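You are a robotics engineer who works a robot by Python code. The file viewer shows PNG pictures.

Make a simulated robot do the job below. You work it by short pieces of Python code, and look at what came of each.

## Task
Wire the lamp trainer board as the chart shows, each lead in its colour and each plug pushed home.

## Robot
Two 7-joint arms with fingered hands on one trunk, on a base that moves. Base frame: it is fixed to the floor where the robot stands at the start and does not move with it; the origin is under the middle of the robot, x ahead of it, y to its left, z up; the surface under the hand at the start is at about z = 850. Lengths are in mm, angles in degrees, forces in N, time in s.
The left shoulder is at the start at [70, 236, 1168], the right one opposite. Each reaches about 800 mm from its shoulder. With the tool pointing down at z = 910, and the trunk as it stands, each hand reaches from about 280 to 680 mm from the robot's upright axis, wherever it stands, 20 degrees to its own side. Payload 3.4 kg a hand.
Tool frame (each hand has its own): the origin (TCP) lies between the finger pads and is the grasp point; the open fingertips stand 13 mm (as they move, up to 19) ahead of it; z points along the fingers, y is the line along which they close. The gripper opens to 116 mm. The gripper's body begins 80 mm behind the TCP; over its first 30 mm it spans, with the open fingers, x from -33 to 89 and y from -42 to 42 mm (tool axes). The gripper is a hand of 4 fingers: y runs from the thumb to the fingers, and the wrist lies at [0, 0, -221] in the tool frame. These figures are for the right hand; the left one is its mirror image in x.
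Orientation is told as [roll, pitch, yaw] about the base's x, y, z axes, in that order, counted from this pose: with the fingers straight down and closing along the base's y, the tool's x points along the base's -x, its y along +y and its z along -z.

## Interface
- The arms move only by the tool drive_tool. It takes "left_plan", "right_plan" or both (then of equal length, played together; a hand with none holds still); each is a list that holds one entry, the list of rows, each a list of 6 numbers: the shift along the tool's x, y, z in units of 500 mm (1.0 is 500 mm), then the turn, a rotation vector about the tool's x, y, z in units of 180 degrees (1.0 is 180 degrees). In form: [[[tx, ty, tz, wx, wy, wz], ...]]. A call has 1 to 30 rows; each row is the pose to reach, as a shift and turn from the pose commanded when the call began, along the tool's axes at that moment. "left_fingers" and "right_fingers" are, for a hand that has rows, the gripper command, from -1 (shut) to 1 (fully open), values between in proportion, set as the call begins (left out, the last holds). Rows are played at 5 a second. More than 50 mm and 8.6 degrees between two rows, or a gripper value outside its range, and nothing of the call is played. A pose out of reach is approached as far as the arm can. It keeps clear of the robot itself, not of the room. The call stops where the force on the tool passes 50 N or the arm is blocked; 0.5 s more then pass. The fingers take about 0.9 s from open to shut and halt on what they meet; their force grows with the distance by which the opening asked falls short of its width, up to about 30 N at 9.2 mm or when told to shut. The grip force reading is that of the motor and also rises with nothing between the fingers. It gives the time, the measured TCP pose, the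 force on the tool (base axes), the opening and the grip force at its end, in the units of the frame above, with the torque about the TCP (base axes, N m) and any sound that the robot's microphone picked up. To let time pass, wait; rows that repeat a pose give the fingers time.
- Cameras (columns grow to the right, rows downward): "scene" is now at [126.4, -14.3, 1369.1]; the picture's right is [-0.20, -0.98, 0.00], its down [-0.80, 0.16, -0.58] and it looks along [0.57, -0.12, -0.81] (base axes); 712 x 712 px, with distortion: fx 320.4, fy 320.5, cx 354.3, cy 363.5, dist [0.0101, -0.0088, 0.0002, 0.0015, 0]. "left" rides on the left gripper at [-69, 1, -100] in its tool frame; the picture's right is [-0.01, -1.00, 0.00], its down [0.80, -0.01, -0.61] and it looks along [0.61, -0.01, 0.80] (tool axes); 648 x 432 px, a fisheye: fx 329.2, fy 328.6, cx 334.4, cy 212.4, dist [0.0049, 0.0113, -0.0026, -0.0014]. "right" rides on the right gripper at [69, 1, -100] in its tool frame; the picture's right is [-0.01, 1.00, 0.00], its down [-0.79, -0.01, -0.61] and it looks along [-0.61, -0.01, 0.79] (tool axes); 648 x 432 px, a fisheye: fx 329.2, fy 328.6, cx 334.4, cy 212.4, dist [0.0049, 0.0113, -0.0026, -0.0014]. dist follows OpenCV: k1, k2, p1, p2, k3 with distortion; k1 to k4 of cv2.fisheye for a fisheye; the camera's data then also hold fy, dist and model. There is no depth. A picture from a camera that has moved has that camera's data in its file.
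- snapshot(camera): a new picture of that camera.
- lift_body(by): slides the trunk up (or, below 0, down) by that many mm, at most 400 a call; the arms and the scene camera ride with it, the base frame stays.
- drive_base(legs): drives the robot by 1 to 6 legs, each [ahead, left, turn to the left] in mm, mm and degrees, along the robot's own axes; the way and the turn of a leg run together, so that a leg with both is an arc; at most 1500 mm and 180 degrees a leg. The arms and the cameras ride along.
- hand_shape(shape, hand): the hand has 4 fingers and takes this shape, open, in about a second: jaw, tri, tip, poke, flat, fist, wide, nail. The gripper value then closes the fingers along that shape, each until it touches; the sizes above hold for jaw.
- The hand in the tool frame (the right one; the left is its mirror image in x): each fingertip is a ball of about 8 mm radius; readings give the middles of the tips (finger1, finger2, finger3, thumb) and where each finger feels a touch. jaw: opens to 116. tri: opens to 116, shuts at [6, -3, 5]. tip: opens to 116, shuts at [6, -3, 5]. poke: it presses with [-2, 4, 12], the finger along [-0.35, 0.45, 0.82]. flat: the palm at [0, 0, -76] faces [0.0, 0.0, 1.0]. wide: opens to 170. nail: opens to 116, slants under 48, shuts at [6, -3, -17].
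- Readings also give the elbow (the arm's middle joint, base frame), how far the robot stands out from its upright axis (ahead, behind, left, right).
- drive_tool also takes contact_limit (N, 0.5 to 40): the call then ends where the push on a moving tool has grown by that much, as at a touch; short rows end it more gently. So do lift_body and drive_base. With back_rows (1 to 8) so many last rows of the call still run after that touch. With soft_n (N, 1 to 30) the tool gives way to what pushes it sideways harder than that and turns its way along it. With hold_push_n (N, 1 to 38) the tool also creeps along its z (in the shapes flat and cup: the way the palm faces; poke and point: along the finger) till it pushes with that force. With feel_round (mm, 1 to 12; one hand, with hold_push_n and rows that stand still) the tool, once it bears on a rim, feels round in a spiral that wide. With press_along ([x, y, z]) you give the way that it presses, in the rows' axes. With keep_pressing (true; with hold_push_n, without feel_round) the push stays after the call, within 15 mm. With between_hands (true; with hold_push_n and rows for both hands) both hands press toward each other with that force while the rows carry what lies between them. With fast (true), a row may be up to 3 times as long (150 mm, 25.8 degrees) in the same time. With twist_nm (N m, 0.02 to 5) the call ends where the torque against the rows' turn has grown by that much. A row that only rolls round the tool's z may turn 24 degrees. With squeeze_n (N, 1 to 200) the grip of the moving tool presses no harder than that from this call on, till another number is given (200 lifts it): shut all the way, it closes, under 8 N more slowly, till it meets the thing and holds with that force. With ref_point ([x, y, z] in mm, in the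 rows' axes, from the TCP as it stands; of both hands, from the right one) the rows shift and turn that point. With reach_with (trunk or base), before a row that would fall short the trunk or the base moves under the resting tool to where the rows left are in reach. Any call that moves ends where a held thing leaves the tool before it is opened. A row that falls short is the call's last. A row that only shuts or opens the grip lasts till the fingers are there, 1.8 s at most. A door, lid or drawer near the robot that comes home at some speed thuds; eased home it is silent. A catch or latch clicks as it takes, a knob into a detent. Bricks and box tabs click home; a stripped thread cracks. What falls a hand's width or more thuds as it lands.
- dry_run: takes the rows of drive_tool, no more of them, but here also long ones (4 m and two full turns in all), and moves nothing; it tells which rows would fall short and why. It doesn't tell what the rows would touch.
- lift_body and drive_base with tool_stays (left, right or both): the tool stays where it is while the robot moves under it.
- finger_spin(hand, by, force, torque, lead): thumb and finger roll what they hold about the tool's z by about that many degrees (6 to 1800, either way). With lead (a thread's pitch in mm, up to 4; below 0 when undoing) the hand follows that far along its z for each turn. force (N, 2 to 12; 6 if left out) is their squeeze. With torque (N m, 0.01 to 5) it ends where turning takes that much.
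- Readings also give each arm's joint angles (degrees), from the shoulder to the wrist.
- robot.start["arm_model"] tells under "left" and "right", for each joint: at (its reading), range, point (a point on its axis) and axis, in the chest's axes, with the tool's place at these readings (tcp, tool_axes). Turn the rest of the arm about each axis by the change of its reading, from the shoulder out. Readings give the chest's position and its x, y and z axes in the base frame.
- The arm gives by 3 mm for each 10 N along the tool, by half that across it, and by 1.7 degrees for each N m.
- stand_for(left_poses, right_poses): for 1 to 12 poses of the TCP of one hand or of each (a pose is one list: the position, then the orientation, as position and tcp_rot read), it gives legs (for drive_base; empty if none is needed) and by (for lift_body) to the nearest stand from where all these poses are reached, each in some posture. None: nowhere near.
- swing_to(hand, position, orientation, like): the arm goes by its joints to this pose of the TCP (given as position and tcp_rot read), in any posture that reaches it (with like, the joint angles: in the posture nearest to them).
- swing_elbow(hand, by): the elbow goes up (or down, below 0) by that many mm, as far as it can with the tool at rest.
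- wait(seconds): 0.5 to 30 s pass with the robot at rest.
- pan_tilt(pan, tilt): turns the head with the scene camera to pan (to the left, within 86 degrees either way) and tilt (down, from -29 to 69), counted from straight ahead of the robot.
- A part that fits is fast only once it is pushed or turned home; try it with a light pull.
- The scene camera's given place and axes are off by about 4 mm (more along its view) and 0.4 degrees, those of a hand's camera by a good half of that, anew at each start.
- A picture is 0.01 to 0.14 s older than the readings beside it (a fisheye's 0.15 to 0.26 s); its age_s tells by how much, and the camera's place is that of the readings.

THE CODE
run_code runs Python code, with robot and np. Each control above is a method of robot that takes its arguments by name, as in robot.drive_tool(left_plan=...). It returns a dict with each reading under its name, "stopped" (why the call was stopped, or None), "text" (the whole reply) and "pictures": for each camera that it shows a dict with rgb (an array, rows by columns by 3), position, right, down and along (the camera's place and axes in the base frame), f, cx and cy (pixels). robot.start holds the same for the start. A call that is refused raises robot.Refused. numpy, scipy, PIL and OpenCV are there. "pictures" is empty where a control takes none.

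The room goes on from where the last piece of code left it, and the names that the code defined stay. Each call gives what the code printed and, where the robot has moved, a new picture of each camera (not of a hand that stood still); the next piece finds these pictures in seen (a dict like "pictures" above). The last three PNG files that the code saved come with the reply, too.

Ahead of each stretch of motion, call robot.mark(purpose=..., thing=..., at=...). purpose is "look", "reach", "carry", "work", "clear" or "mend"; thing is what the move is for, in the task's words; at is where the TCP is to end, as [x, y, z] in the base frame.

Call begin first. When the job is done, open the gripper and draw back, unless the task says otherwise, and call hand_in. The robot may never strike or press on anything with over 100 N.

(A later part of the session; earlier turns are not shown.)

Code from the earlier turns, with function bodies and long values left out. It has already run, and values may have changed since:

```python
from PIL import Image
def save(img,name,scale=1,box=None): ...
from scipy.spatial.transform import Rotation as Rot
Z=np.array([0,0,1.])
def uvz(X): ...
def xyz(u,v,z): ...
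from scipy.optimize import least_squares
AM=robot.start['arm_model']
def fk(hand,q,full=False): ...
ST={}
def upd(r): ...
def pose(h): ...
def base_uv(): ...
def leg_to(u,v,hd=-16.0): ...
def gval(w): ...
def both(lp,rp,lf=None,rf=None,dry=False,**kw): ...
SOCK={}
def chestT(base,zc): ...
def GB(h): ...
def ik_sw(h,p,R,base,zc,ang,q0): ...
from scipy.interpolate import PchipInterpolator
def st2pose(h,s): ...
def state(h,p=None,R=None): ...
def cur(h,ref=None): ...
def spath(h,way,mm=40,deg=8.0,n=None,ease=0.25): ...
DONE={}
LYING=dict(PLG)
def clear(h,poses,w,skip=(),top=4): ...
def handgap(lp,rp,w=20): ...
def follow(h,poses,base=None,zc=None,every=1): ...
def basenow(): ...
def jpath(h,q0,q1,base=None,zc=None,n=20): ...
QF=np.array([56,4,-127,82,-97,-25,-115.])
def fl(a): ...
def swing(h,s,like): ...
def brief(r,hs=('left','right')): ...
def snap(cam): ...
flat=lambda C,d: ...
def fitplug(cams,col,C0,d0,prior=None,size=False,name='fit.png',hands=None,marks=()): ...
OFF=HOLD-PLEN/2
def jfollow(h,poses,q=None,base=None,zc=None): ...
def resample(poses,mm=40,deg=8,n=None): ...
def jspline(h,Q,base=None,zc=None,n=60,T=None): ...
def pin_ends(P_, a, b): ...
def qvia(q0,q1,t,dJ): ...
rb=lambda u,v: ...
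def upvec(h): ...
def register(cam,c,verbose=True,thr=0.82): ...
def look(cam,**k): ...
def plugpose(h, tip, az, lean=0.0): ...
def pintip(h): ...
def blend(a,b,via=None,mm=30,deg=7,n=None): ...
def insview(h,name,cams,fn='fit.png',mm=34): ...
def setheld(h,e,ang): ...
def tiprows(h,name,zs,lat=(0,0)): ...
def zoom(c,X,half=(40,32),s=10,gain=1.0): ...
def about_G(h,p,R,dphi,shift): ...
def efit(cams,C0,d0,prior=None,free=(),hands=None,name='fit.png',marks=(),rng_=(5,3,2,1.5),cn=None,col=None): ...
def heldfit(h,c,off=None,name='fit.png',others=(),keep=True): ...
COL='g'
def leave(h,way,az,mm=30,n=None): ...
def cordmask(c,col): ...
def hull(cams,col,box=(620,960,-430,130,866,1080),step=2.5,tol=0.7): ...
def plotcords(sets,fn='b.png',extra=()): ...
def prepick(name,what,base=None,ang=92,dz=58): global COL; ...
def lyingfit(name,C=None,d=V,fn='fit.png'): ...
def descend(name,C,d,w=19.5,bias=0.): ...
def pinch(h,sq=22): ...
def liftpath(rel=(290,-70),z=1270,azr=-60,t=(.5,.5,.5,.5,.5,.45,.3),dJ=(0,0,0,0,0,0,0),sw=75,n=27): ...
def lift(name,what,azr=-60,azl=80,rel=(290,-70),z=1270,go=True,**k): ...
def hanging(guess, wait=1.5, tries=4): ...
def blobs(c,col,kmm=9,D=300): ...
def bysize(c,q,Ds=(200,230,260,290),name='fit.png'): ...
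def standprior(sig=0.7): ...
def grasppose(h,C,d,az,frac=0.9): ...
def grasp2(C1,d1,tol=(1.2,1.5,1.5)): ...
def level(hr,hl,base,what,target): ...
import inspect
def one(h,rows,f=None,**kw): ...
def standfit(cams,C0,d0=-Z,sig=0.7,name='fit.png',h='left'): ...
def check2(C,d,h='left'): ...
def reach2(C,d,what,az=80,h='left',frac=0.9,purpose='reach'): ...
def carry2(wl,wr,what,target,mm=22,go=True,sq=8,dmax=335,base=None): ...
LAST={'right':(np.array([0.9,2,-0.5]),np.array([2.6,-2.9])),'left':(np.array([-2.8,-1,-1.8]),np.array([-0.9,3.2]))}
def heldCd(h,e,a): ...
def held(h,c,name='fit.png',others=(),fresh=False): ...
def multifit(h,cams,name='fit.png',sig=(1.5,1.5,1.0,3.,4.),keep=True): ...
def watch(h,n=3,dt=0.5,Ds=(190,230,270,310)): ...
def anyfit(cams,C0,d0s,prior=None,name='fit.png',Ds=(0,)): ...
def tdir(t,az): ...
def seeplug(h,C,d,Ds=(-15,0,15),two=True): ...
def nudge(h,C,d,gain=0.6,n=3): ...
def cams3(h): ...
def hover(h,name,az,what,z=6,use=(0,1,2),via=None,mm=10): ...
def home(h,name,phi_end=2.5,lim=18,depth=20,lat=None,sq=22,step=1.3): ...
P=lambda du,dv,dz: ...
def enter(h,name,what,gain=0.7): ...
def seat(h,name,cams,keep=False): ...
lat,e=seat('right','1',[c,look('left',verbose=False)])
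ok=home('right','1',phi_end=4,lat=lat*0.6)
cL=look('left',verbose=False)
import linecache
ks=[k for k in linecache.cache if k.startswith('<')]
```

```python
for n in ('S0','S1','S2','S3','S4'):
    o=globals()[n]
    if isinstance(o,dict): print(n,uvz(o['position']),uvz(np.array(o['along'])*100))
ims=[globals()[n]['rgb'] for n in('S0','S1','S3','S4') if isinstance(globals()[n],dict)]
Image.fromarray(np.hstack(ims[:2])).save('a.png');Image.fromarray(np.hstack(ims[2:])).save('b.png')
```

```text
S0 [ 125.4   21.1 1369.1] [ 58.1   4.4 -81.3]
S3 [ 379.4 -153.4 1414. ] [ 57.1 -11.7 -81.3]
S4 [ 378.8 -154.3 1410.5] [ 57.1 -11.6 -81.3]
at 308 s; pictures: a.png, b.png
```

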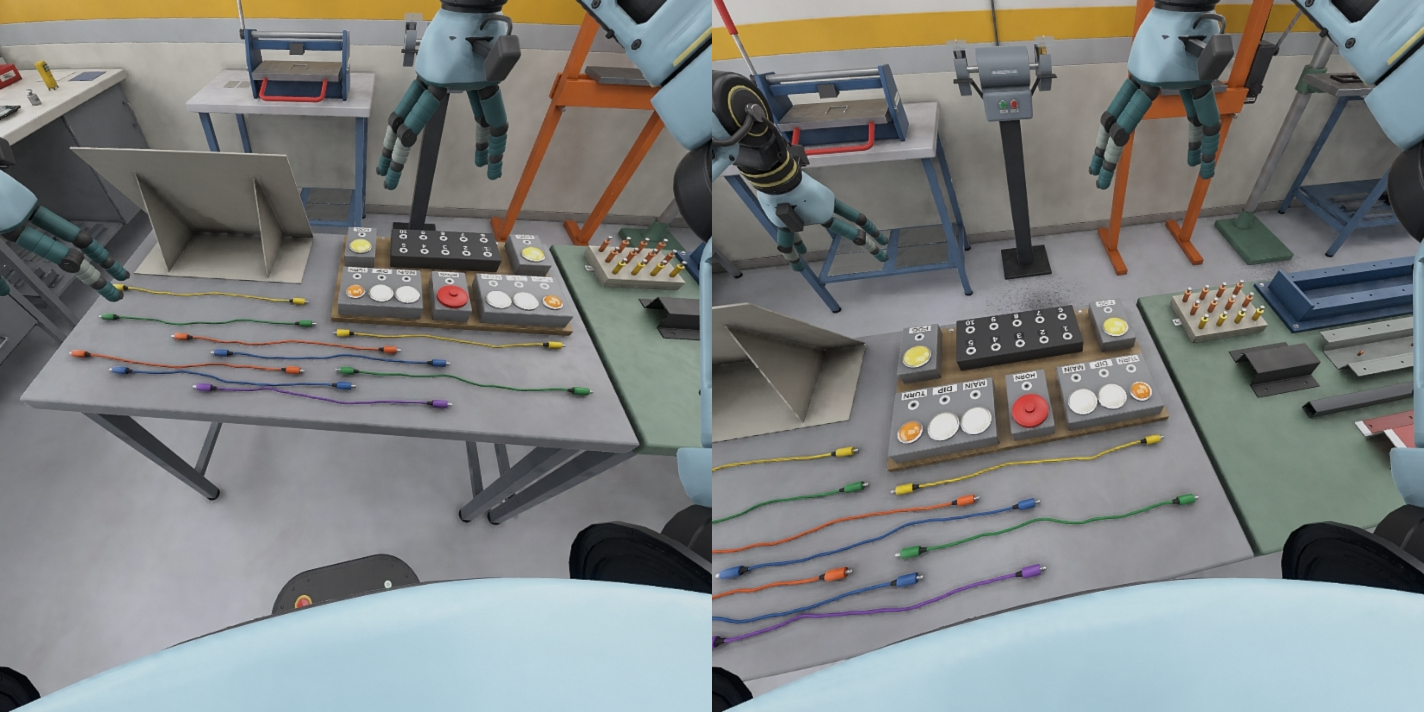

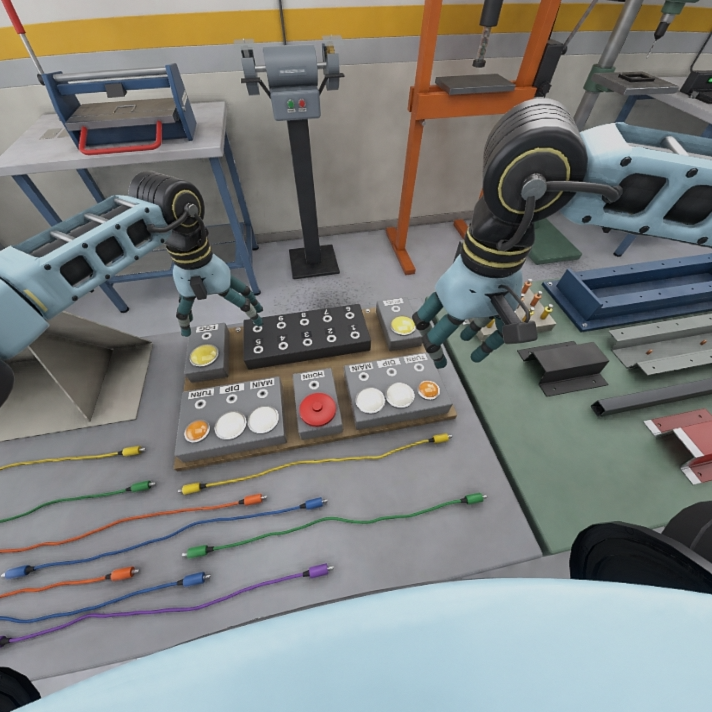

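```python
def pickplan(name,qr,lpark,base=None,ang=92,dz=58,az=90):
    g=LYING[name];base=base or (min(g[0]-235,300),min(g[1]-220,325));b=base_uv();B=(base[0],base[1],0.);zc=ST['chest position'][2]
    pre=[g[0],g[1]-OFF-22,857+dz,az,90];p,R=st2pose('right',pre);q1,mg,el=ik_sw('right',p,R,B,zc,ang,QF);jp=jpath('right',qr,q1,B)
    lp=st2pose('left',np.array(lpark,float)+[base[0]-b[0],base[1]-b[1],0,0,0])
    print(name,base,'q',q1.round(),round(mg),el.round(),clear('right',jp,25),handgap([lp]*len(jp),jp),clear('left',[lp],25,top=2),'at plug',clear('right',[st2pose('right',[g[0],g[1]-OFF,858,az,90])],20,skip=(name,'table')))
RP=[610,-220,1060,-50,15];LP=[575,240,1020,72,10]
snap('right');snap('left')
rp=leave('right',[[745,-290,1010,-120,4],RP],-135,mm=36);sl=cur('left',108)
lp=[pose('left')]*2+spath('left',[sl,[630,100,1020,90,5],LP],n=len(rp)-2)
print(len(rp),follow('right',rp),follow('left',lp),clear('right',rp[2:],25),clear('left',lp,25),handgap(lp,rp));print(both(lp,rp,dry=True).split('\n')[0])
qr=jfollow('right',rp)[-1][0]
for n in('yA_L','gA_L','oA_L','oB_L','bB_L','p_L'): pickplan(n,qr,LP)
```

```text
15 end q [ 103.   44. -105.  127.  -86.   80.   41.] elbow [ 548. -525. 1339.] maxerr 0.0 min margin 17 low elbow 1262 end q [ 57. 103. -72. 129. -88.  74.   9.] elbow [ 315.  390. 1323.] maxerr 0.0 min margin 13 low elbow 1211 [(15.0, 'plug1', 'Btip', 0), (35.4, 'fL', 'Atip', 0), (36.0, 'fogL', 'Atip', 0), (40.3, 'hlL', 'Atip', 0)] [(65.4, 'plugRMAIN', 'Btip', 0), (73.9, 'lamp3', 'Atip', 1), (74.5, 'lamp58', 'Atip', 0), (81.9, 'hlR', 'Atip', 1)] (219, 'Btip', 'Bfin', 0)
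every row is in reach
yA_L (300, 325) q [  62.   -4. -116.   65. -140.  -19.  -63.] 19 [ 604.  133. 1158.] [(-19.5, 'chart', 'wrist', 11), (46.4, 'standplate', 'Btip', 17), (48.5, 'yA_L', 'Btip', 20), (51.9, 'table', 'Btip', 17)] (91, 'Btip', 'Atip', 20) [(119.0, 'chart', 'Bfin', 0), (159.5, 'yA_L', 'Btip', 0)] at plug [(6.9, 'standplate', 'Bfin', 0), (26.0, 'chart', 'Bprox', 0), (35.5, 'gA_L', 'Bfin', 0), (95.6, 'oA_L', 'wrist', 0)]
gA_L (300, 325) q [  64.    3. -123.   89.  -82.  -20. -123.] 24 [ 610.  100. 1162.] [(13.1, 'chart', 'cam', 4), (48.5, 'gA_L', 'Btip', 20), (49.4, 'table', 'Btip', 17), (74.9, 'oA_L', 'palm', 20)] (111, 'Btip', 'Atip', 20) [(119.0, 'chart', 'Bfin', 0), (159.5, 'yA_L', 'Btip', 0)] at plug [(27.1, 'oA_L', 'wrist', 0), (57.8, 'oB_L', 'Bfin', 0), (62.8, 'yA_L', 'Bfin', 0), (80.7, 'bB_L', 'Bfin', 0)]
oA_L (np.float64(293.0), np.float64(191.0)) q [  65.   10. -129.  102.  -72.  -26. -138.] 18 [ 604.  -71. 1165.] [(48.5, 'oA_L', 'Btip', 20), (56.1, 'table', 'Btip', 18), (59.7, 'chart', 'cam', 6), (75.9, 'p_L', 'Bfin', 20)] (165, 'Btip', 'Atip', 20) [(100.7, 'chart', 'Aprox', 0), (144.4, 'gA_L', 'Atip', 0)] at plug [(28.0, 'oB_R', 'wrist', 0), (34.3, 'gA_R', 'wrist', 0), (53.7, 'p_L', 'Bfin', 0), (68.5, 'yB_L', 'wrist', 0)]
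oB_L (np.float64(240.90792677465413), 325) q [  64.   -1. -128.   93.  -66.  -26. -138.] 19 [ 550.  115. 1163.] [(48.5, 'oB_L', 'Btip', 20), (53.5, 'table', 'Btip', 17), (53.7, 'oA_L', 'Bfin', 14), (53.9, 'bB_L', 'Bprox', 20)] (119, 'Btip', 'Atip', 20) [(163.1, 'gA_L', 'Btip', 0), (163.9, 'table', 'Btip', 0)] at plug [(3.7, 'bB_L', 'Bprox', 0), (26.3, 'oA_L', 'wrist', 0), (37.7, 'p_L', 'wrist', 0), (52.1, 'gA_L', 'Bfin', 0)]
bB_L (np.float64(208.8518470550681), np.float64(276.9325078263505)) q [  65.   10. -129.  102.  -72.  -26. -138.] 18 [ 519.   15. 1165.] [(48.5, 'bB_L', 'Btip', 20), (55.2, 'oA_L', 'Bfin', 17), (56.1, 'table', 'Btip', 18), (69.5, 'p_L', 'palm', 20)] (165, 'Btip', 'Atip', 20) [(151.8, 'oB_L', 'Btip', 0), (154.3, 'gA_L', 'Btip', 0)] at plug [(18.5, 'p_L', 'wrist', 0), (30.3, 'oA_L', 'Bprox', 0), (61.3, 'oB_R', 'wrist', 0), (82.4, 'oB_L', 'Atip', 0)]
p_L (np.float64(184.30465483810121), np.float64(101.14708815914042)) q [  65.   10. -129.  102.  -72.  -26. -138.] 18 [ 495. -160. 1165.] [(48.5, 'p_L', 'Btip', 20), (54.2, 'oB_R', 'Bfin', 15), (56.1, 'table', 'Btip', 18), (67.0, 'bB_R', 'wrist', 20)] (165, 'Btip', 'Atip', 20) [(148.9, 'bB_L', 'Atip', 0), (150.9, 'oA_L', 'Btip', 0)] at plug [(16.1, 'bB_R', 'wrist', 0), (26.5, 'oB_R', 'palm', 0), (104.5, 'yB_L', 'wrist', 0), (109.5, 'oA_L', 'Atip', 0)]
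at 308 s; pictures: scene
```

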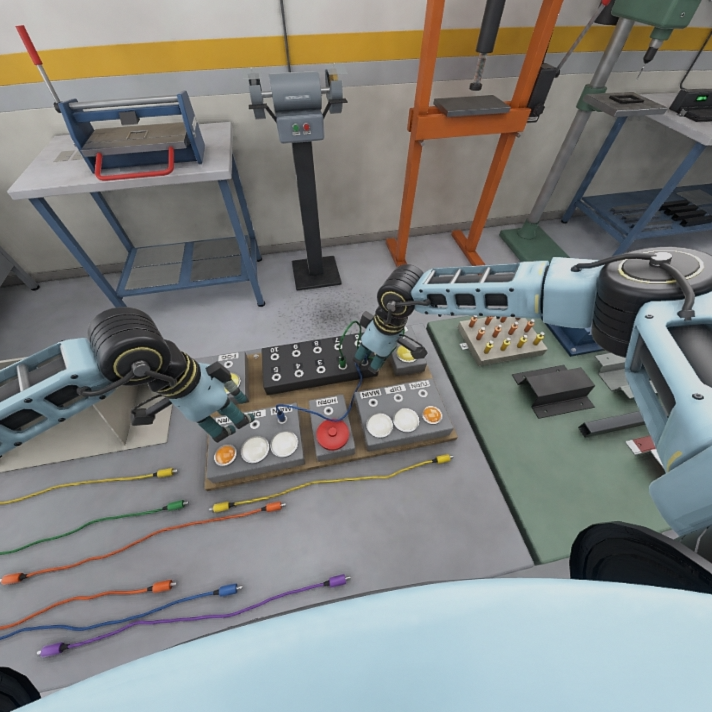

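```python
zc=ST['chest position'][2];b=base_uv()
def relpose(s,bfrom,bto): return np.array(s,float)+[bto[0]-bfrom[0],bto[1]-bfrom[1],0,0,0]
name='yA_L';g=LYING[name];base=(300,325);B=(300,325,0.)
mid=[590,560,960,90,90];m0=relpose(mid,base,b);q1,mg,el=ik_sw('right',*st2pose('right',m0),basenow(),zc,92,QF);jp=jpath('right',qr,q1)
print(q1.round(),mg,el,clear('right',jp,25),handgap([st2pose('left',LP)]*len(jp),jp))
print([state('right',*a).round().tolist() for a in jp[::3]])
pre=[g[0],g[1]-OFF-22,915,90,90];pick=[g[0],g[1]-OFF,858,90,90]
ap=spath('right',[mid,pre,pick],mm=20);F=jfollow('right',ap,q1,B);print([f[0].round().tolist() for f in F[::2]],F[-1][2],clear('right',ap,20,skip=(name,'table')))
def liftpath(rel=(290,-70),z=1270,azr=-60,t=(.5,.5,.5,.5,.5,.45,.3),dJ=(0,0,0,0,0,0,0),sw=75,n=27,s0=None,q=None,B=None,back=0):
    s0=cur('right',90) if s0 is None else np.array(s0,float);B=B or basenow();g1=np.array([B[0]+rel[0],B[1]+rel[1],z,azr,0.])
    up=[st2pose('right',s0+[-back*k,-dv,dz,0,0]) for dz,dv,k in((8,0,0),(22,1,0.3),(45,3,1))]
    q0=jfollow('right',up,q,B)[-1][0];q1=ik_sw('right',*st2pose('right',g1),B,ST['chest position'][2],sw,np.array([97,47,-60,121,-56,104,54.]))[0]
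    Pj=pin_ends(jspline('right',[q0,qvia(q0,q1,t,dJ),q1],B,T=[0,1,2]),up[-1],st2pose('right',g1))
    return up+resample(Pj,n=n),g1,q0,q1
lpth,g1,q0,q1_=liftpath(s0=pick,q=F[-1][0],B=B,back=15);print(q0.round(),q1_.round(),clear('right',lpth[3:],14))
far=LYING['yA_R']
for a in lpth[2::3]: s=state('right',*a);print(s.round(),int(np.linalg.norm(s[:3]-far)))
```

```text
[  69.    6. -119.   96.  -71.  -16. -132.] 27.72288021576361 [ 586.7 -361.9 1184.3] [(49.4, 'lamp3', 'Bfin', 16), (49.8, 'lamp58', 'Bfin', 18), (52.5, 'hlR', 'Bfin', 16), (57.9, 'lamp-52', 'Bfin', 13)] (96, 'Btip', 'Atip', 20)
[[610.0, -220.0, 1060.0, -50.0, 15.0], [592.0, -161.0, 1031.0, -25.0, 5.0], [576.0, -104.0, 1008.0, -3.0, 4.0], [563.0, -51.0, 989.0, 22.0, 20.0], [555.0, 1.0, 974.0, 53.0, 51.0], [552.0, 50.0, 964.0, 78.0, 71.0], [553.0, 92.0, 959.0, 89.0, 84.0]]
[[69.0, 6.0, -119.0, 92.0, -82.0, -15.0, -121.0], [74.0, -1.0, -126.0, 82.0, -96.0, -21.0, -96.0], [74.0, -10.0, -133.0, 68.0, -104.0, -28.0, -80.0], [67.0, -17.0, -138.0, 53.0, -108.0, -32.0, -73.0], [58.0, -23.0, -143.0, 37.0, -115.0, -36.0, -64.0]] [ 567.   211.3 1148.5] [(6.9, 'standplate', 'Bfin', 8), (26.0, 'chart', 'Bprox', 8), (35.5, 'gA_L', 'Bfin', 8), (95.6, 'oA_L', 'wrist', 8)]
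[  68.  -14. -132.   60. -108.  -27.  -79.] [ 93.  40. -55. 121. -58. 106.  61.] [(-16.4, 'chart', 'cam', 6), (38.3, 'yA_L', 'Btip', 0), (51.1, 'table', 'Btip', 0), (55.0, 'standplate', 'Bfin', 0)]
[659. 611. 903.  90.  90.] 425
[698. 594. 927.  78.  83.] 413
[717. 575. 964.  65.  76.] 405
[ 722.  553. 1013.   49.   66.] 401
[ 711.  521. 1077.   25.   48.] 401
[ 687.  476. 1143.   -2.   11.] 406
[ 656.  423. 1197.  -22.  -10.] 412
[ 627.  364. 1235.  -35.  -13.] 416
[ 604.  304. 1258.  -48.   -8.] 419
[ 590.  255. 1270.  -60.    0.] 422
at 308 s; pictures: none, as the robot has not moved
```

```python
def liftpath(rel=(290,-70),z=1270,azr=-60,t=(.5,.5,.5,.5,.5,.45,.3),dJ=(0,0,0,0,0,0,0),sw=75,s0=None,q=None,B=None,back=0):
    s0=cur('right',90) if s0 is None else np.array(s0,float);B=B or basenow();g1=np.array([B[0]+rel[0],B[1]+rel[1],z,azr,0.])
    st=((0,0,8),(0,1,22),(0,3,45)) if not back else ((0,0,8),(0.04,1,24),(0.28,5,46),(0.64,14,62),(1,28,74))
    up=[st2pose('right',s0+[-back*k,-dv,dz,0,0]) for k,dv,dz in st]
    q0=jfollow('right',up,q,B)[-1][0];q1=ik_sw('right',*st2pose('right',g1),B,ST['chest position'][2],sw,np.array([97,47,-60,121,-56,104,54.]))[0]
    Pj=pin_ends(jspline('right',[q0,qvia(q0,q1,t,dJ),q1],B,T=[0,1,2]),up[-1],st2pose('right',g1))
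    return up+resample(Pj,n=30-len(up)),g1,q0,q1
qp=ik_sw('right',*st2pose('right',pre),B,zc,92,QF)[0];qk=jfollow('right',spath('right',[pre,pick],mm=15),qp,B)[-1][0];print(qp.round(),qk.round())
jp=jpath('right',q1,qp,B);print(clear('right',jp,25))
for back,rel in((80,(280,-70)),(100,(270,-70))):
    lpth,g1,q0,q1_=liftpath(rel=rel,s0=pick,q=qk,B=B,back=back);print(q0.round(),q1_.round(),clear('right',lpth[3:],14))
    print([(state('right',*a).round().tolist(),int(np.linalg.norm(state('right',*a)[:3]-far))) for a in lpth[4::4]])
    print(max(np.linalg.norm(a[0]-b[0]) for a,b in zip(lpth,lpth[1:])),max(np.degrees(np.linalg.norm(Rot.from_matrix(a[1].T@b[1]).as_rotvec())) for a,b in zip(lpth,lpth[1:])))
```

```text
[  62.   -4. -116.   65. -140.  -19.  -63.] [  52.  -18. -124.   37. -143.  -31.  -56.]
[(27.1, 'chart', 'Bfin', 20), (48.5, 'yA_L', 'Btip', 20), (57.5, 'table', 'Btip', 20), (60.5, 'standplate', 'Bfin', 20)]
[  48.    6. -101.   86. -147.   -1.  -75.] [ 93.  40. -54. 123. -58. 106.  63.] [(-16.3, 'chart', 'Aprox', 11), (53.1, 'gA_L', 'Bfin', 0), (57.6, 'yA_L', 'Btip', 0), (62.5, 'table', 'Btip', 0)]
[([594.0, 586.0, 932.0, 90.0, 90.0], 410), ([688.0, 543.0, 987.0, 72.0, 80.0], 379), ([719.0, 497.0, 1055.0, 51.0, 67.0], 370), ([705.0, 444.0, 1131.0, 19.0, 42.0], 376), ([667.0, 389.0, 1193.0, -15.0, 5.0], 390), ([623.0, 330.0, 1238.0, -37.0, -7.0], 406), ([584.0, 264.0, 1267.0, -57.0, -1.0], 422)]
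34.197075898386366 6.795475918492613
[  44.    8.  -99.   89. -150.    3.  -77.] [ 92.  40. -53. 125. -57. 106.  65.] [(-3.5, 'chart', 'Aprox', 11), (48.9, 'gA_L', 'Btip', 0), (62.5, 'table', 'Btip', 0), (64.8, 'yA_L', 'Btip', 0)]
[([574.0, 586.0, 932.0, 90.0, 90.0], 414), ([671.0, 541.0, 985.0, 73.0, 79.0], 375), ([705.0, 494.0, 1055.0, 52.0, 66.0], 365), ([691.0, 440.0, 1132.0, 19.0, 41.0], 373), ([653.0, 386.0, 1195.0, -14.0, 4.0], 390), ([611.0, 327.0, 1239.0, -37.0, -7.0], 408), ([574.0, 263.0, 1267.0, -57.0, -1.0], 424)]
40.44749683231344 6.823408865959885
at 308 s; pictures: none, as the robot has not moved
```

```python
def fkw(h,q,B,zc):
    cp,cR=chestT(B,zc);p,R=fk(h,q);return cp+cR@p,cR@R
def guided(h,q0,q1,Gs,B,zc,tw=None):
    n=len(Gs);out=[];Q=[];rg=np.array(AM[h]['range']);q=np.array(q0,float)
    for i,G in enumerate(Gs):
        t=i/(n-1);tt=np.full(7,t) if tw is None else np.array([np.interp(t,[0,.5,1],[0,k,1]) for k in tw]);qi=q0+(q1-q0)*tt
        def res(x):
            qq=np.r_[x,qi[4:]];p,R=fkw(h,qq,B,zc);return np.r_[p+R@GB(h)-G,0.15*(x-qi[:4])]
        x=least_squares(res,np.clip(q[:4],rg[:4,0]+4.1,rg[:4,1]-4.1),bounds=(rg[:4,0]+4,rg[:4,1]-4)).x;q=np.r_[x,qi[4:]];out.append(fkw(h,q,B,zc));Q.append(q)
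    return out,np.array(Q)
def liftpath(far,rel=(290,-70),z=1270,azr=-60,tw=(.5,.5,.5,.5,.5,.45,.3),sw=75,s0=None,q=None,B=None,back=0):
    s0=cur('right',90) if s0 is None else np.array(s0,float);B=B or basenow();zc=ST['chest position'][2];g1=np.array([B[0]+rel[0],B[1]+rel[1],z,azr,0.])
    up=[st2pose('right',s0+[-back*k,-dv,dz,0,0]) for k,dv,dz in((0,0,8),(0.03,1,22),(0.2,3,45))]
    q0=jfollow('right',up,q,B)[-1][0];q1=ik_sw('right',*st2pose('right',g1),B,zc,sw,np.array([97,47,-60,121,-56,104,54.]))[0]
    a=state('right',*up[-1])[:3]-far;b_=g1[:3]-far;ra,rb=np.linalg.norm(a),np.linalg.norm(b_);om=np.arccos(a@b_/ra/rb);Gs=[]
    for t in np.linspace(0,1,40):
        w=np.sin((1-t)*om)*a/ra+np.sin(t*om)*b_/rb;w=w/np.sin(om)*(ra+(rb-ra)*t);w[0]-=back*np.sin(np.pi*t**0.7)*0.8;w*=(ra+(rb-ra)*t-8*np.sin(np.pi*t))/np.linalg.norm(w);Gs.append(xyz(*(far+w)))
    Pj,Q=guided('right',q0,q1,Gs,B,zc,tw);Pj=pin_ends(Pj,up[-1],st2pose('right',g1))
    return up+resample(Pj,n=27),g1,Q
for back in (60,90):
    lpth,g1,Q=liftpath(np.array(far),s0=pick,q=qk,B=B,back=back);print(clear('right',lpth[3:],14));print(Q[::6].round())
    print([(state('right',*a).round().tolist(),int(np.linalg.norm(state('right',*a)[:3]-far))) for a in lpth[4::4]])
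    print(max(np.linalg.norm(a[0]-b[0]) for a,b in zip(lpth,lpth[1:])),max(np.degrees(np.linalg.norm(Rot.from_matrix(a[1].T@b[1]).as_rotvec())) for a,b in zip(lpth,lpth[1:])))
```

```text
[(48.1, 'yA_L', 'Btip', 0), (60.4, 'chart', 'Bprox', 0), (61.9, 'table', 'Btip', 0), (65.3, 'gA_L', 'Bfin', 0)]
[[  58.   -8. -115.   59. -141.  -19.  -63.]
 [  65.    5. -107.   89. -128.   -1.  -52.]
 [  70.   15.  -99.  108. -115.   16.  -40.]
 [  76.   23.  -89.  121. -103.   33.  -29.]
 [  82.   29.  -77.  127.  -90.   53.   -6.]
 [  88.   34.  -65.  129.  -77.   75.   21.]
 [  92.   38.  -57.  126.  -65.   96.   48.]]
[([632.0, 602.0, 941.0, 88.0, 89.0], 423), ([596.0, 566.0, 1028.0, 79.0, 82.0], 419), ([576.0, 494.0, 1127.0, 52.0, 63.0], 416), ([573.0, 436.0, 1181.0, 14.0, 28.0], 416), ([576.0, 377.0, 1221.0, -16.0, 5.0], 417), ([582.0, 319.0, 1250.0, -38.0, -1.0], 420), ([589.0, 262.0, 1268.0, -58.0, -0.0], 422)]
32.128406416530595 6.42750189364281
[(51.1, 'yA_L', 'Btip', 0), (59.7, 'gA_L', 'Bfin', 0), (61.1, 'table', 'Btip', 0), (71.0, 'chart', 'Bprox', 0)]
[[  58.   -7. -114.   61. -141.  -17.  -64.]
 [  64.    6. -108.   92. -128.   -0.  -53.]
 [  69.   15.  -99.  111. -116.   17.  -41.]
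 [  75.   23.  -89.  123. -103.   34.  -30.]
 [  81.   29.  -77.  130.  -90.   54.   -6.]
 [  88.   34.  -65.  131.  -78.   75.   21.]
 [  92.   38.  -57.  127.  -65.   96.   48.]]
[([616.0, 601.0, 940.0, 89.0, 89.0], 423), ([570.0, 561.0, 1026.0, 81.0, 81.0], 419), ([551.0, 486.0, 1127.0, 53.0, 62.0], 416), ([554.0, 430.0, 1180.0, 15.0, 27.0], 416), ([564.0, 372.0, 1221.0, -14.0, 5.0], 418), ([576.0, 316.0, 1250.0, -37.0, -0.0], 420), ([588.0, 262.0, 1268.0, -58.0, -0.0], 422)]
32.492173449945014 6.500414721717829
at 308 s; pictures: none, as the robot has not moved
```

```python
snap('right');snap('left')
rp=leave('right',[[745,-290,1010,-120,4],RP],-135,mm=36);sl=cur('left',108)
lp=[pose('left')]*2+spath('left',[sl,[630,100,1020,90,5],LP],n=len(rp)-2)
robot.mark(purpose='clear',thing='blue plug in socket 1',at=fl(rp[-1][0]))
r=both(lp,rp,rf=gval(25));brief(r)
cS=look('scene');cR=look('right');save(cS['rgb'],'s.png',5,(200,300,470,490))
```

```text
stopped None clock 312.1 base [ 266.5 -118.5  -16.3] chest z 1294.4
left [ 576.3  241.2 1020.5   71.9   10.1] F [-0.2 -0.6  0. ] w 24.9 g 0.1 q [55.3, 103.1, -68.9, 129.7, -87.4, 74.6, 9.3] el [ 318.  394. 1324.] tips [[-18.7, 20.2, 3.1], [19.3, 21.2, 5.4], [18.6, -21.3, 5.4], [-18.9, -20.1, 5.1]]
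right [ 611.6 -217.7 1058.4  -49.6   15.3] F [ 0.2  0.3 -0.4] w 25.4 g 0.2 q [104.2, 43.7, -105.8, 127.0, -85.3, 79.5, 40.7] el [ 545. -525. 1338.] tips [[19.4, 19.8, 5.3], [-19.1, 20.8, 5.3], [-18.7, -20.8, 5.6], [19.6, -21.5, 5.6]]
  > stops so far: 1
scene reg ['7', '3', '8', '4', '9', '5', '10', 'RTURN', 'RDIP', 'HORN', 'RFOG'] [-0.1  0.2  0. ] [0.01, 0.0, 0.01] res 0.1
right reg ['3', '4', '9', '5', '10', 'HORN', 'RFOG'] [-2.2 -1.2 -0.2] [-0.02, 0.14, -0.26] res 0.6
at 312 s; pictures: scene, right, left, s.png
```

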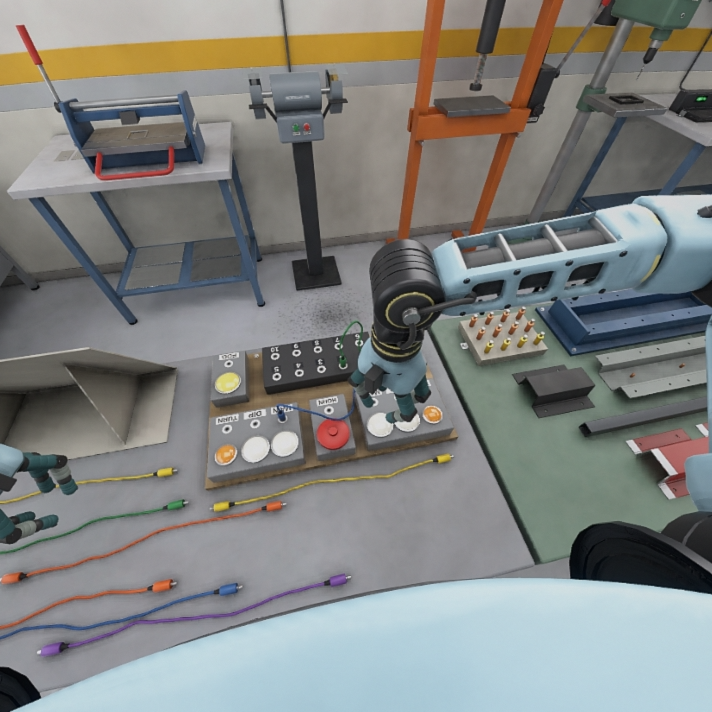

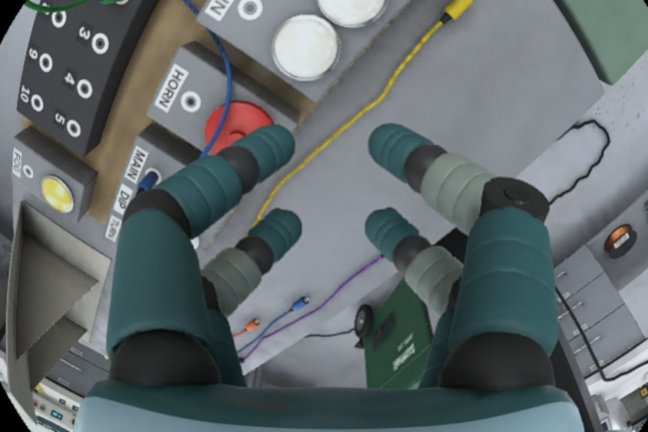

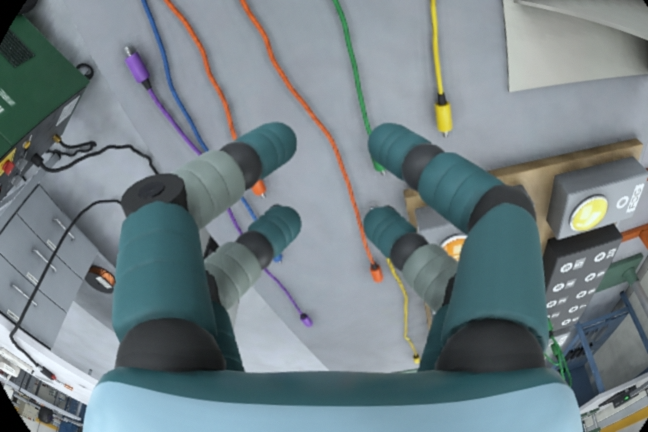

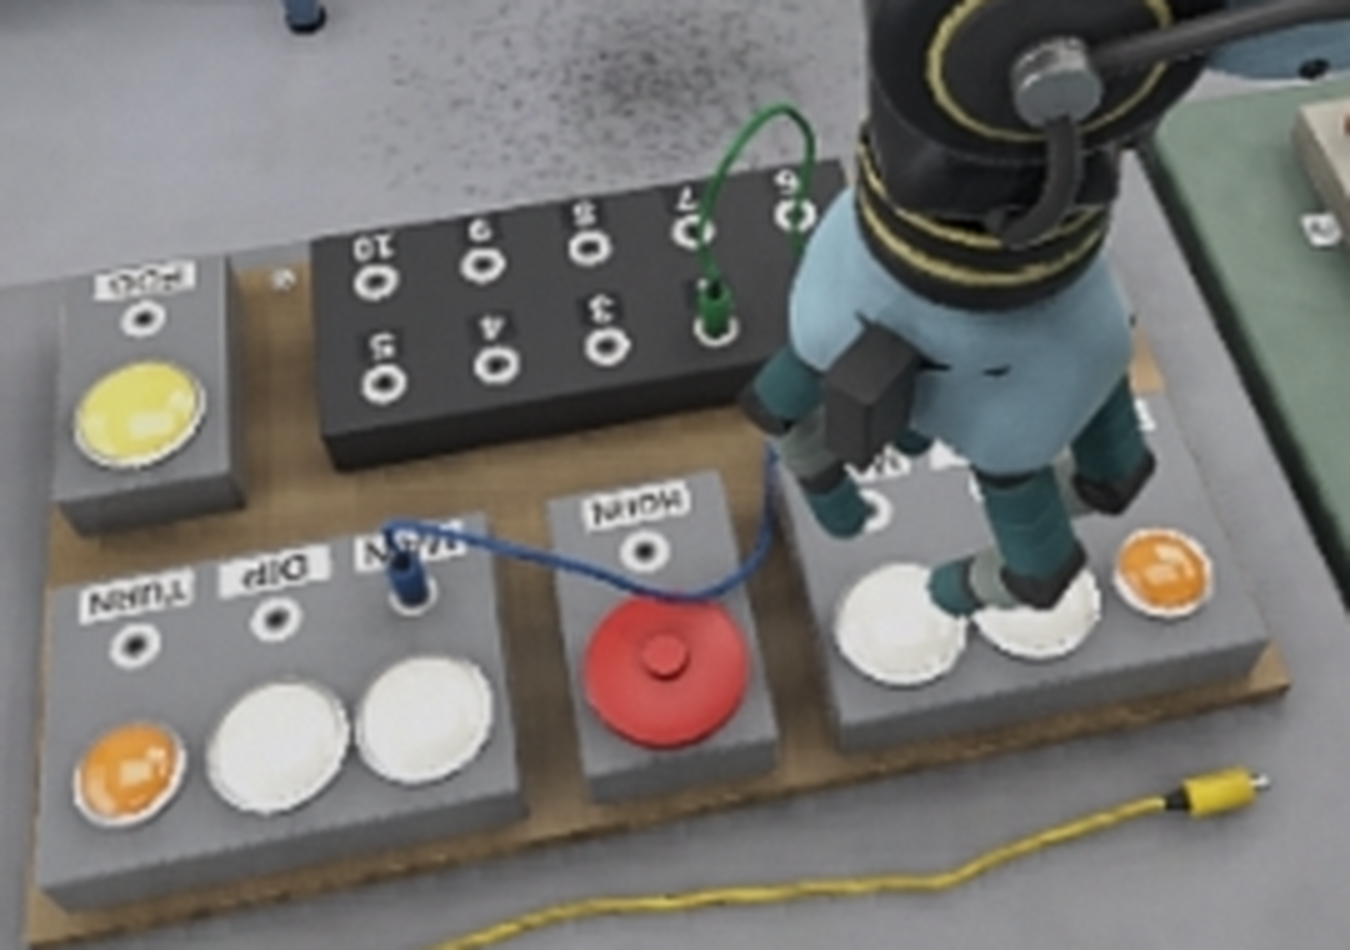

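```python
def prepick(name,what,base=None,ang=92,dz=58,mid=None,az=90):
    global COL
    COL=name[0];g=LYING[name];base=base or (float(min(g[0]-235,300)),float(min(g[1]-220,325)));zc=ST['chest position'][2]
    robot.mark(purpose='reach',thing=what,at=fl(st2pose('right',[g[0],g[1]-OFF,857,az,90])[0]))
    def go(s):
        q1,mg,el=ik_sw('right',*st2pose('right',s),basenow(),ST['chest position'][2],ang,QF);jp=jpath('right',ST['right_joint angles'],q1)
        cl=clear('right',jp,25);hg=handgap([pose('left')]*len(jp),jp);print('q',q1.round(),round(mg),cl,hg)
        if cl[0][0]<22 or hg[0]<30 or mg<3: print('NOT SWUNG');return False
        r=swing('right',s,q1);brief(r,['right']);return not r['stopped']
    b=base_uv()
    if mid is not None and not go(relpose(mid,base,b)): return
    if np.hypot(b[0]-base[0],b[1]-base[1])>15:
        r=upd(robot.drive_base(legs=[leg_to(*base)]));print('base',np.round(base_uv(),1))
        if r['stopped']: print(r['stopped']);return
    if not go([g[0],g[1]-OFF-22,857+dz,az,90]): return
    return lyingfit(name)
CD=prepick('yA_L','yellow lead, first plug',mid=[590,560,965,90,90])
```

```text
q [  69.    7. -119.   98.  -68.  -16. -135.] 28 [(54.9, 'lamp3', 'Bfin', 16), (55.0, 'lamp58', 'Bfin', 18), (58.1, 'hlR', 'Bfin', 16), (63.1, 'lamp-52', 'Bfin', 13)] (97, 'Btip', 'Atip', 20)
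stopped None clock 315.1 base [ 266.5 -118.5  -16.3] chest z 1295.3
right [556.7 117.3 964.7  90.2  89.8] F [-0.1 -1.   0.9] w 25.4 g 0.0 q [69.6, 7.5, -118.7, 98.5, -68.3, -15.5, -134.8] el [ 586. -365. 1187.] tips [[19.3, 20.7, 3.6], [-19.1, 20.8, 5.3], [-18.7, -20.8, 5.6], [19.6, -21.5, 5.6]]
  > stops so far: 1
base [298.5 338.8 -15.3]
q [  62.    0. -115.   69. -139.  -18.  -65.] 23 [(27.1, 'chart', 'Bfin', 20), (48.5, 'yA_L', 'Btip', 20), (57.5, 'table', 'Btip', 20), (60.5, 'standplate', 'Bfin', 20)] (87, 'Btip', 'Atip', 11)
stopped None clock 320.5 base [298.5 338.8 -15.3] chest z 1293.5
right [674.4 592.9 913.7  90.   90. ] F [-0.7  0.4 -0.4] w 25.4 g 0.0 q [63.5, 0.7, -116.2, 70.2, -134.6, -18.5, -68.5] el [ 609.  132. 1160.] tips [[19.3, 20.7, 3.6], [-19.1, 20.8, 5.3], [-18.7, -20.8, 5.6], [19.6, -21.5, 5.6]]
  > stops so far: 1
plug [675.4 617.2 857.1] az 88.6 ([43], 25.1)
at 320 s; pictures: scene, right, left, fit.png
```

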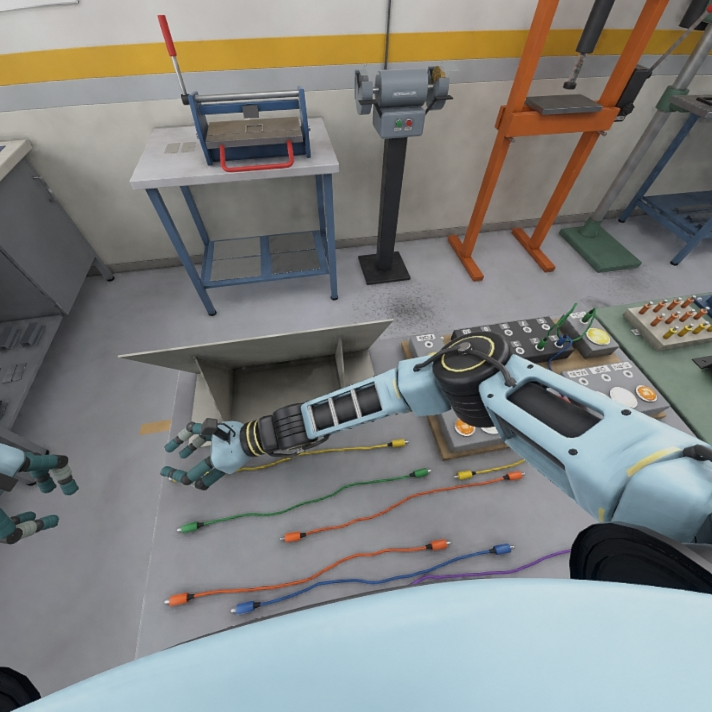

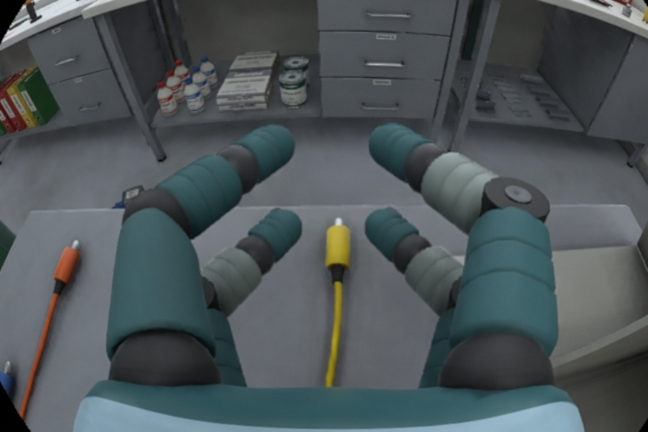

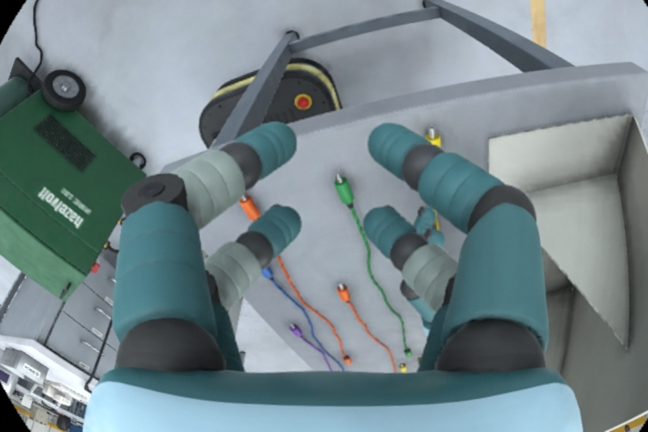

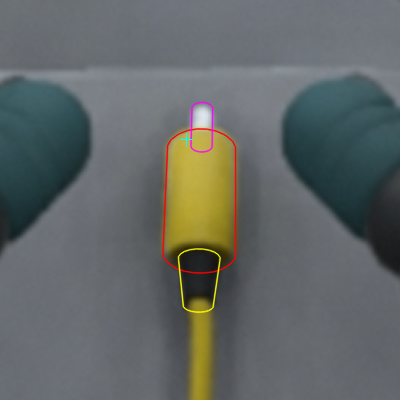

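```python
C,d,e=descend('yA_L',*CD)
```

```text
[(7.0, 'table', 'Btip', 4), (11.9, 'standplate', 'Bfin', 4), (24.2, 'chart', 'Bprox', 4)]
plug [673.3 618.2 857. ] az 88.7 ([41], 10.3)
at [675.6 610.8 863.   89.   89.9] want [673.1 612.  857. ]
stopped None clock 323.7 base [298.5 338.8 -15.3] chest z 1293.5
right [674.9 611.9 857.6  89.   89.8] F [-0.3  1.   1. ] w 18.7 g 0.0 q [55.4, -10.5, -121.9, 48.4, -136.0, -27.3, -64.8] el [ 579.  178. 1133.] tips [[18.7, 16.6, 4.5], [-18.9, 17.2, 4.4], [-18.4, -17.9, 5.3], [18.8, -18.3, 5.1]]
  > right_touch: [-, [-26.3, 17.0, 7.6], [-26.2, -17.7, 7.1], -]
  > stops so far: 1
plug [673.4 618.5 857.3] az 88.5 ([35], 17.4)
in hand [ 0.4 -0.5  0.3] [0.6 0.4]
at 324 s; pictures: scene, right, fit.png
```

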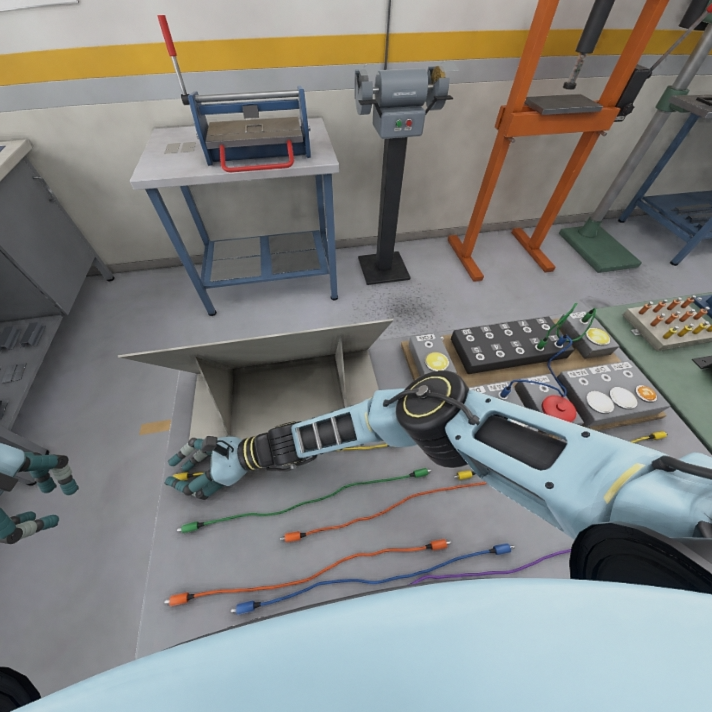

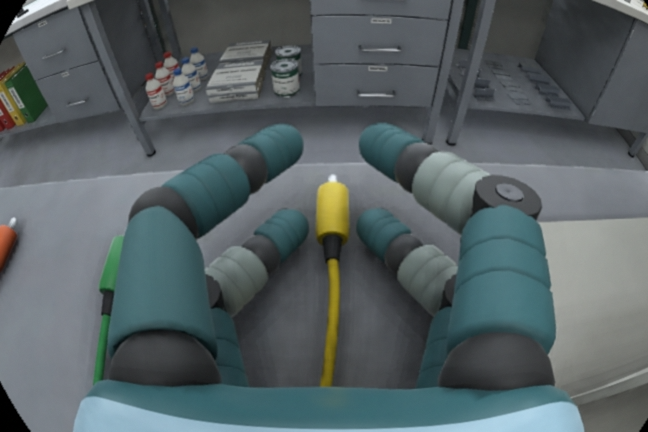

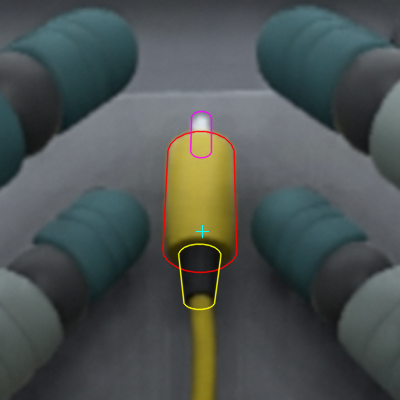

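```python
r=pinch('right',7)
c=snap('right');LAST['right']=(e,np.array([0.5,0]));held('right',c,name='a.png')
def liftpath(far,g1,tw=(.5,.5,.5,.5,.5,.45,.3),sw=75,back=0,n=24,short=60):
    s0=cur('right',90);B=basenow();zc=ST['chest position'][2];g1=np.array(g1,float)
    up=[st2pose('right',s0+[-back*k,-dv,dz,0,0]) for k,dv,dz in((0,0,8),(0.03,1,22),(0.2,3,45))]
    q0=jfollow('right',up)[-1][0];q1=ik_sw('right',*st2pose('right',g1),B,zc,sw,np.array([97,47,-60,121,-56,104,54.]))[0]
    a=state('right',*up[-1])[:3]-far;b_=g1[:3]-far;ra,rb=np.linalg.norm(a),np.linalg.norm(b_);om=np.arccos(a@b_/ra/rb);Gs=[]
    for t in np.linspace(0,1,40):
        k=min(1,t/0.92);w=np.sin((1-k)*om)*a/ra+np.sin(k*om)*b_/rb;w=w/np.sin(om)*ra;w[0]-=back*np.sin(np.pi*k**0.7)*0.8
        rr=PchipInterpolator([0,0.25,0.6,0.85,1],[ra,ra-12,ra-short,ra-short-5,rb])(t);Gs.append(xyz(*(far+w*rr/np.linalg.norm(w))))
    Pj,Q=guided('right',q0,q1,Gs,B,zc,tw);Pj=pin_ends(Pj,up[-1],st2pose('right',g1))
    return up+resample(Pj,n=n),Q
def lift(name,what,g1,g2,go=True,lvia=None,**k):
    far=np.array(LYING[name[:-1]+'R']);keep=dict(LYING);LYING.pop(name);LYING.pop(name[:-1]+'R')
    rp,Q=liftpath(far,g1,**k);rp+=[rp[-1]];g2=np.array(g2,float)
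    sl=cur('left',g2[3]);lp=spath('left',[sl,lvia or [(sl[0]+g2[0])/2-15,(sl[1]+g2[1])/2,990,(sl[3]+g2[3])/2,3],g2],n=13);lp=[pose('left')]*(len(rp)-13)+lp
    hg=handgap(lp,rp);cr=clear('right',rp[3:],12,top=2);cl=clear('left',lp,25,top=2);print(cr,cl,hg,follow('left',lp));print(Q[::8].round().tolist())
    print([(state('right',*a).round().astype(int).tolist(),int(np.linalg.norm(state('right',*a)[:3]-far))) for a in rp[3::3]])
    t=both(None,rp,dry=True).split('\n')[0];print(t);t2=both(lp,rp,dry=True).split('\n')[0];print(t2)
    if go and t.startswith('every row') and (t2.startswith('every row') or 'other arm' in t2) and hg[0]>25 and cr[0][0]>25 and cl[0][0]>20:
        robot.mark(purpose='carry',thing=what,at=fl(rp[-1][0]))
        r=both(lp,rp,rf=-1,squeeze_n=8);brief(r);return True
    LYING.update(keep);print('NOT MOVED')
lift('yA_L','yellow lead',[688,180,1250,-60,0],[635,280,935,92,0],go=False,back=60)
```

```text
stopped None clock 325.2 base [298.5 338.8 -15.3] chest z 1293.5
right [674.8 612.1 857.4  88.8  89.8] F [-0.3  0.4  1.5] w 3.4 g 6.9 q [55.4, -10.5, -121.9, 48.3, -136.0, -27.3, -64.8] el [ 579.  178. 1133.] tips [[19.6, 6.2, 3.0], [-19.3, 11.8, 4.9], [-19.4, -12.6, 3.1], [19.0, -6.7, 3.7]]
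  > left_mean force: [0.28, 0.09, -0.25]
  > right_mean force: [0.4, -0.01, 1.21]
  > right_touch: [-, [-19.3, 7.6, 4.9], [-19.3, -7.4, 5.8], -]
  > stops so far: 1
right held: off -0.5 [ 0.9 -0.5  0.1] [ 2.  -0.5] ([24], 10.3)
[(55.1, 'chart', 'wrist', 3), (76.7, 'table', 'Btip', 0)] [(66.6, 'chart', 'wrist', 27), (67.7, 'table', 'Atip', 27)] (81, 'Bfin', 'Atip', 4) end q [  52.   22.  -82.  111. -124.   81.   86.] elbow [ 576.  656. 1135.] maxerr 0.0 min margin 6 low elbow 1135
[[59.0, -3.0, -115.0, 66.0, -134.0, -17.0, -71.0], [70.0, 16.0, -102.0, 102.0, -120.0, 7.0, -58.0], [79.0, 35.0, -89.0, 125.0, -106.0, 30.0, -45.0], [89.0, 51.0, -77.0, 134.0, -91.0, 56.0, -23.0], [94.0, 59.0, -69.0, 128.0, -77.0, 85.0, 7.0]]
[([645, 602, 936, 88, 90], 421), ([629, 556, 1041, 82, 84], 412), ([634, 475, 1122, 68, 74], 390), ([648, 387, 1166, 43, 59], 365), ([659, 324, 1192, 16, 43], 360), ([670, 269, 1208, -10, 27], 358), ([679, 219, 1215, -33, 13], 357), ([687, 180, 1232, -53, 4], 373), ([688, 180, 1250, -60, 0], 392)]
every row is in reach
every row is in reach
NOT MOVED
at 325 s; pictures: scene, right, a.png
```

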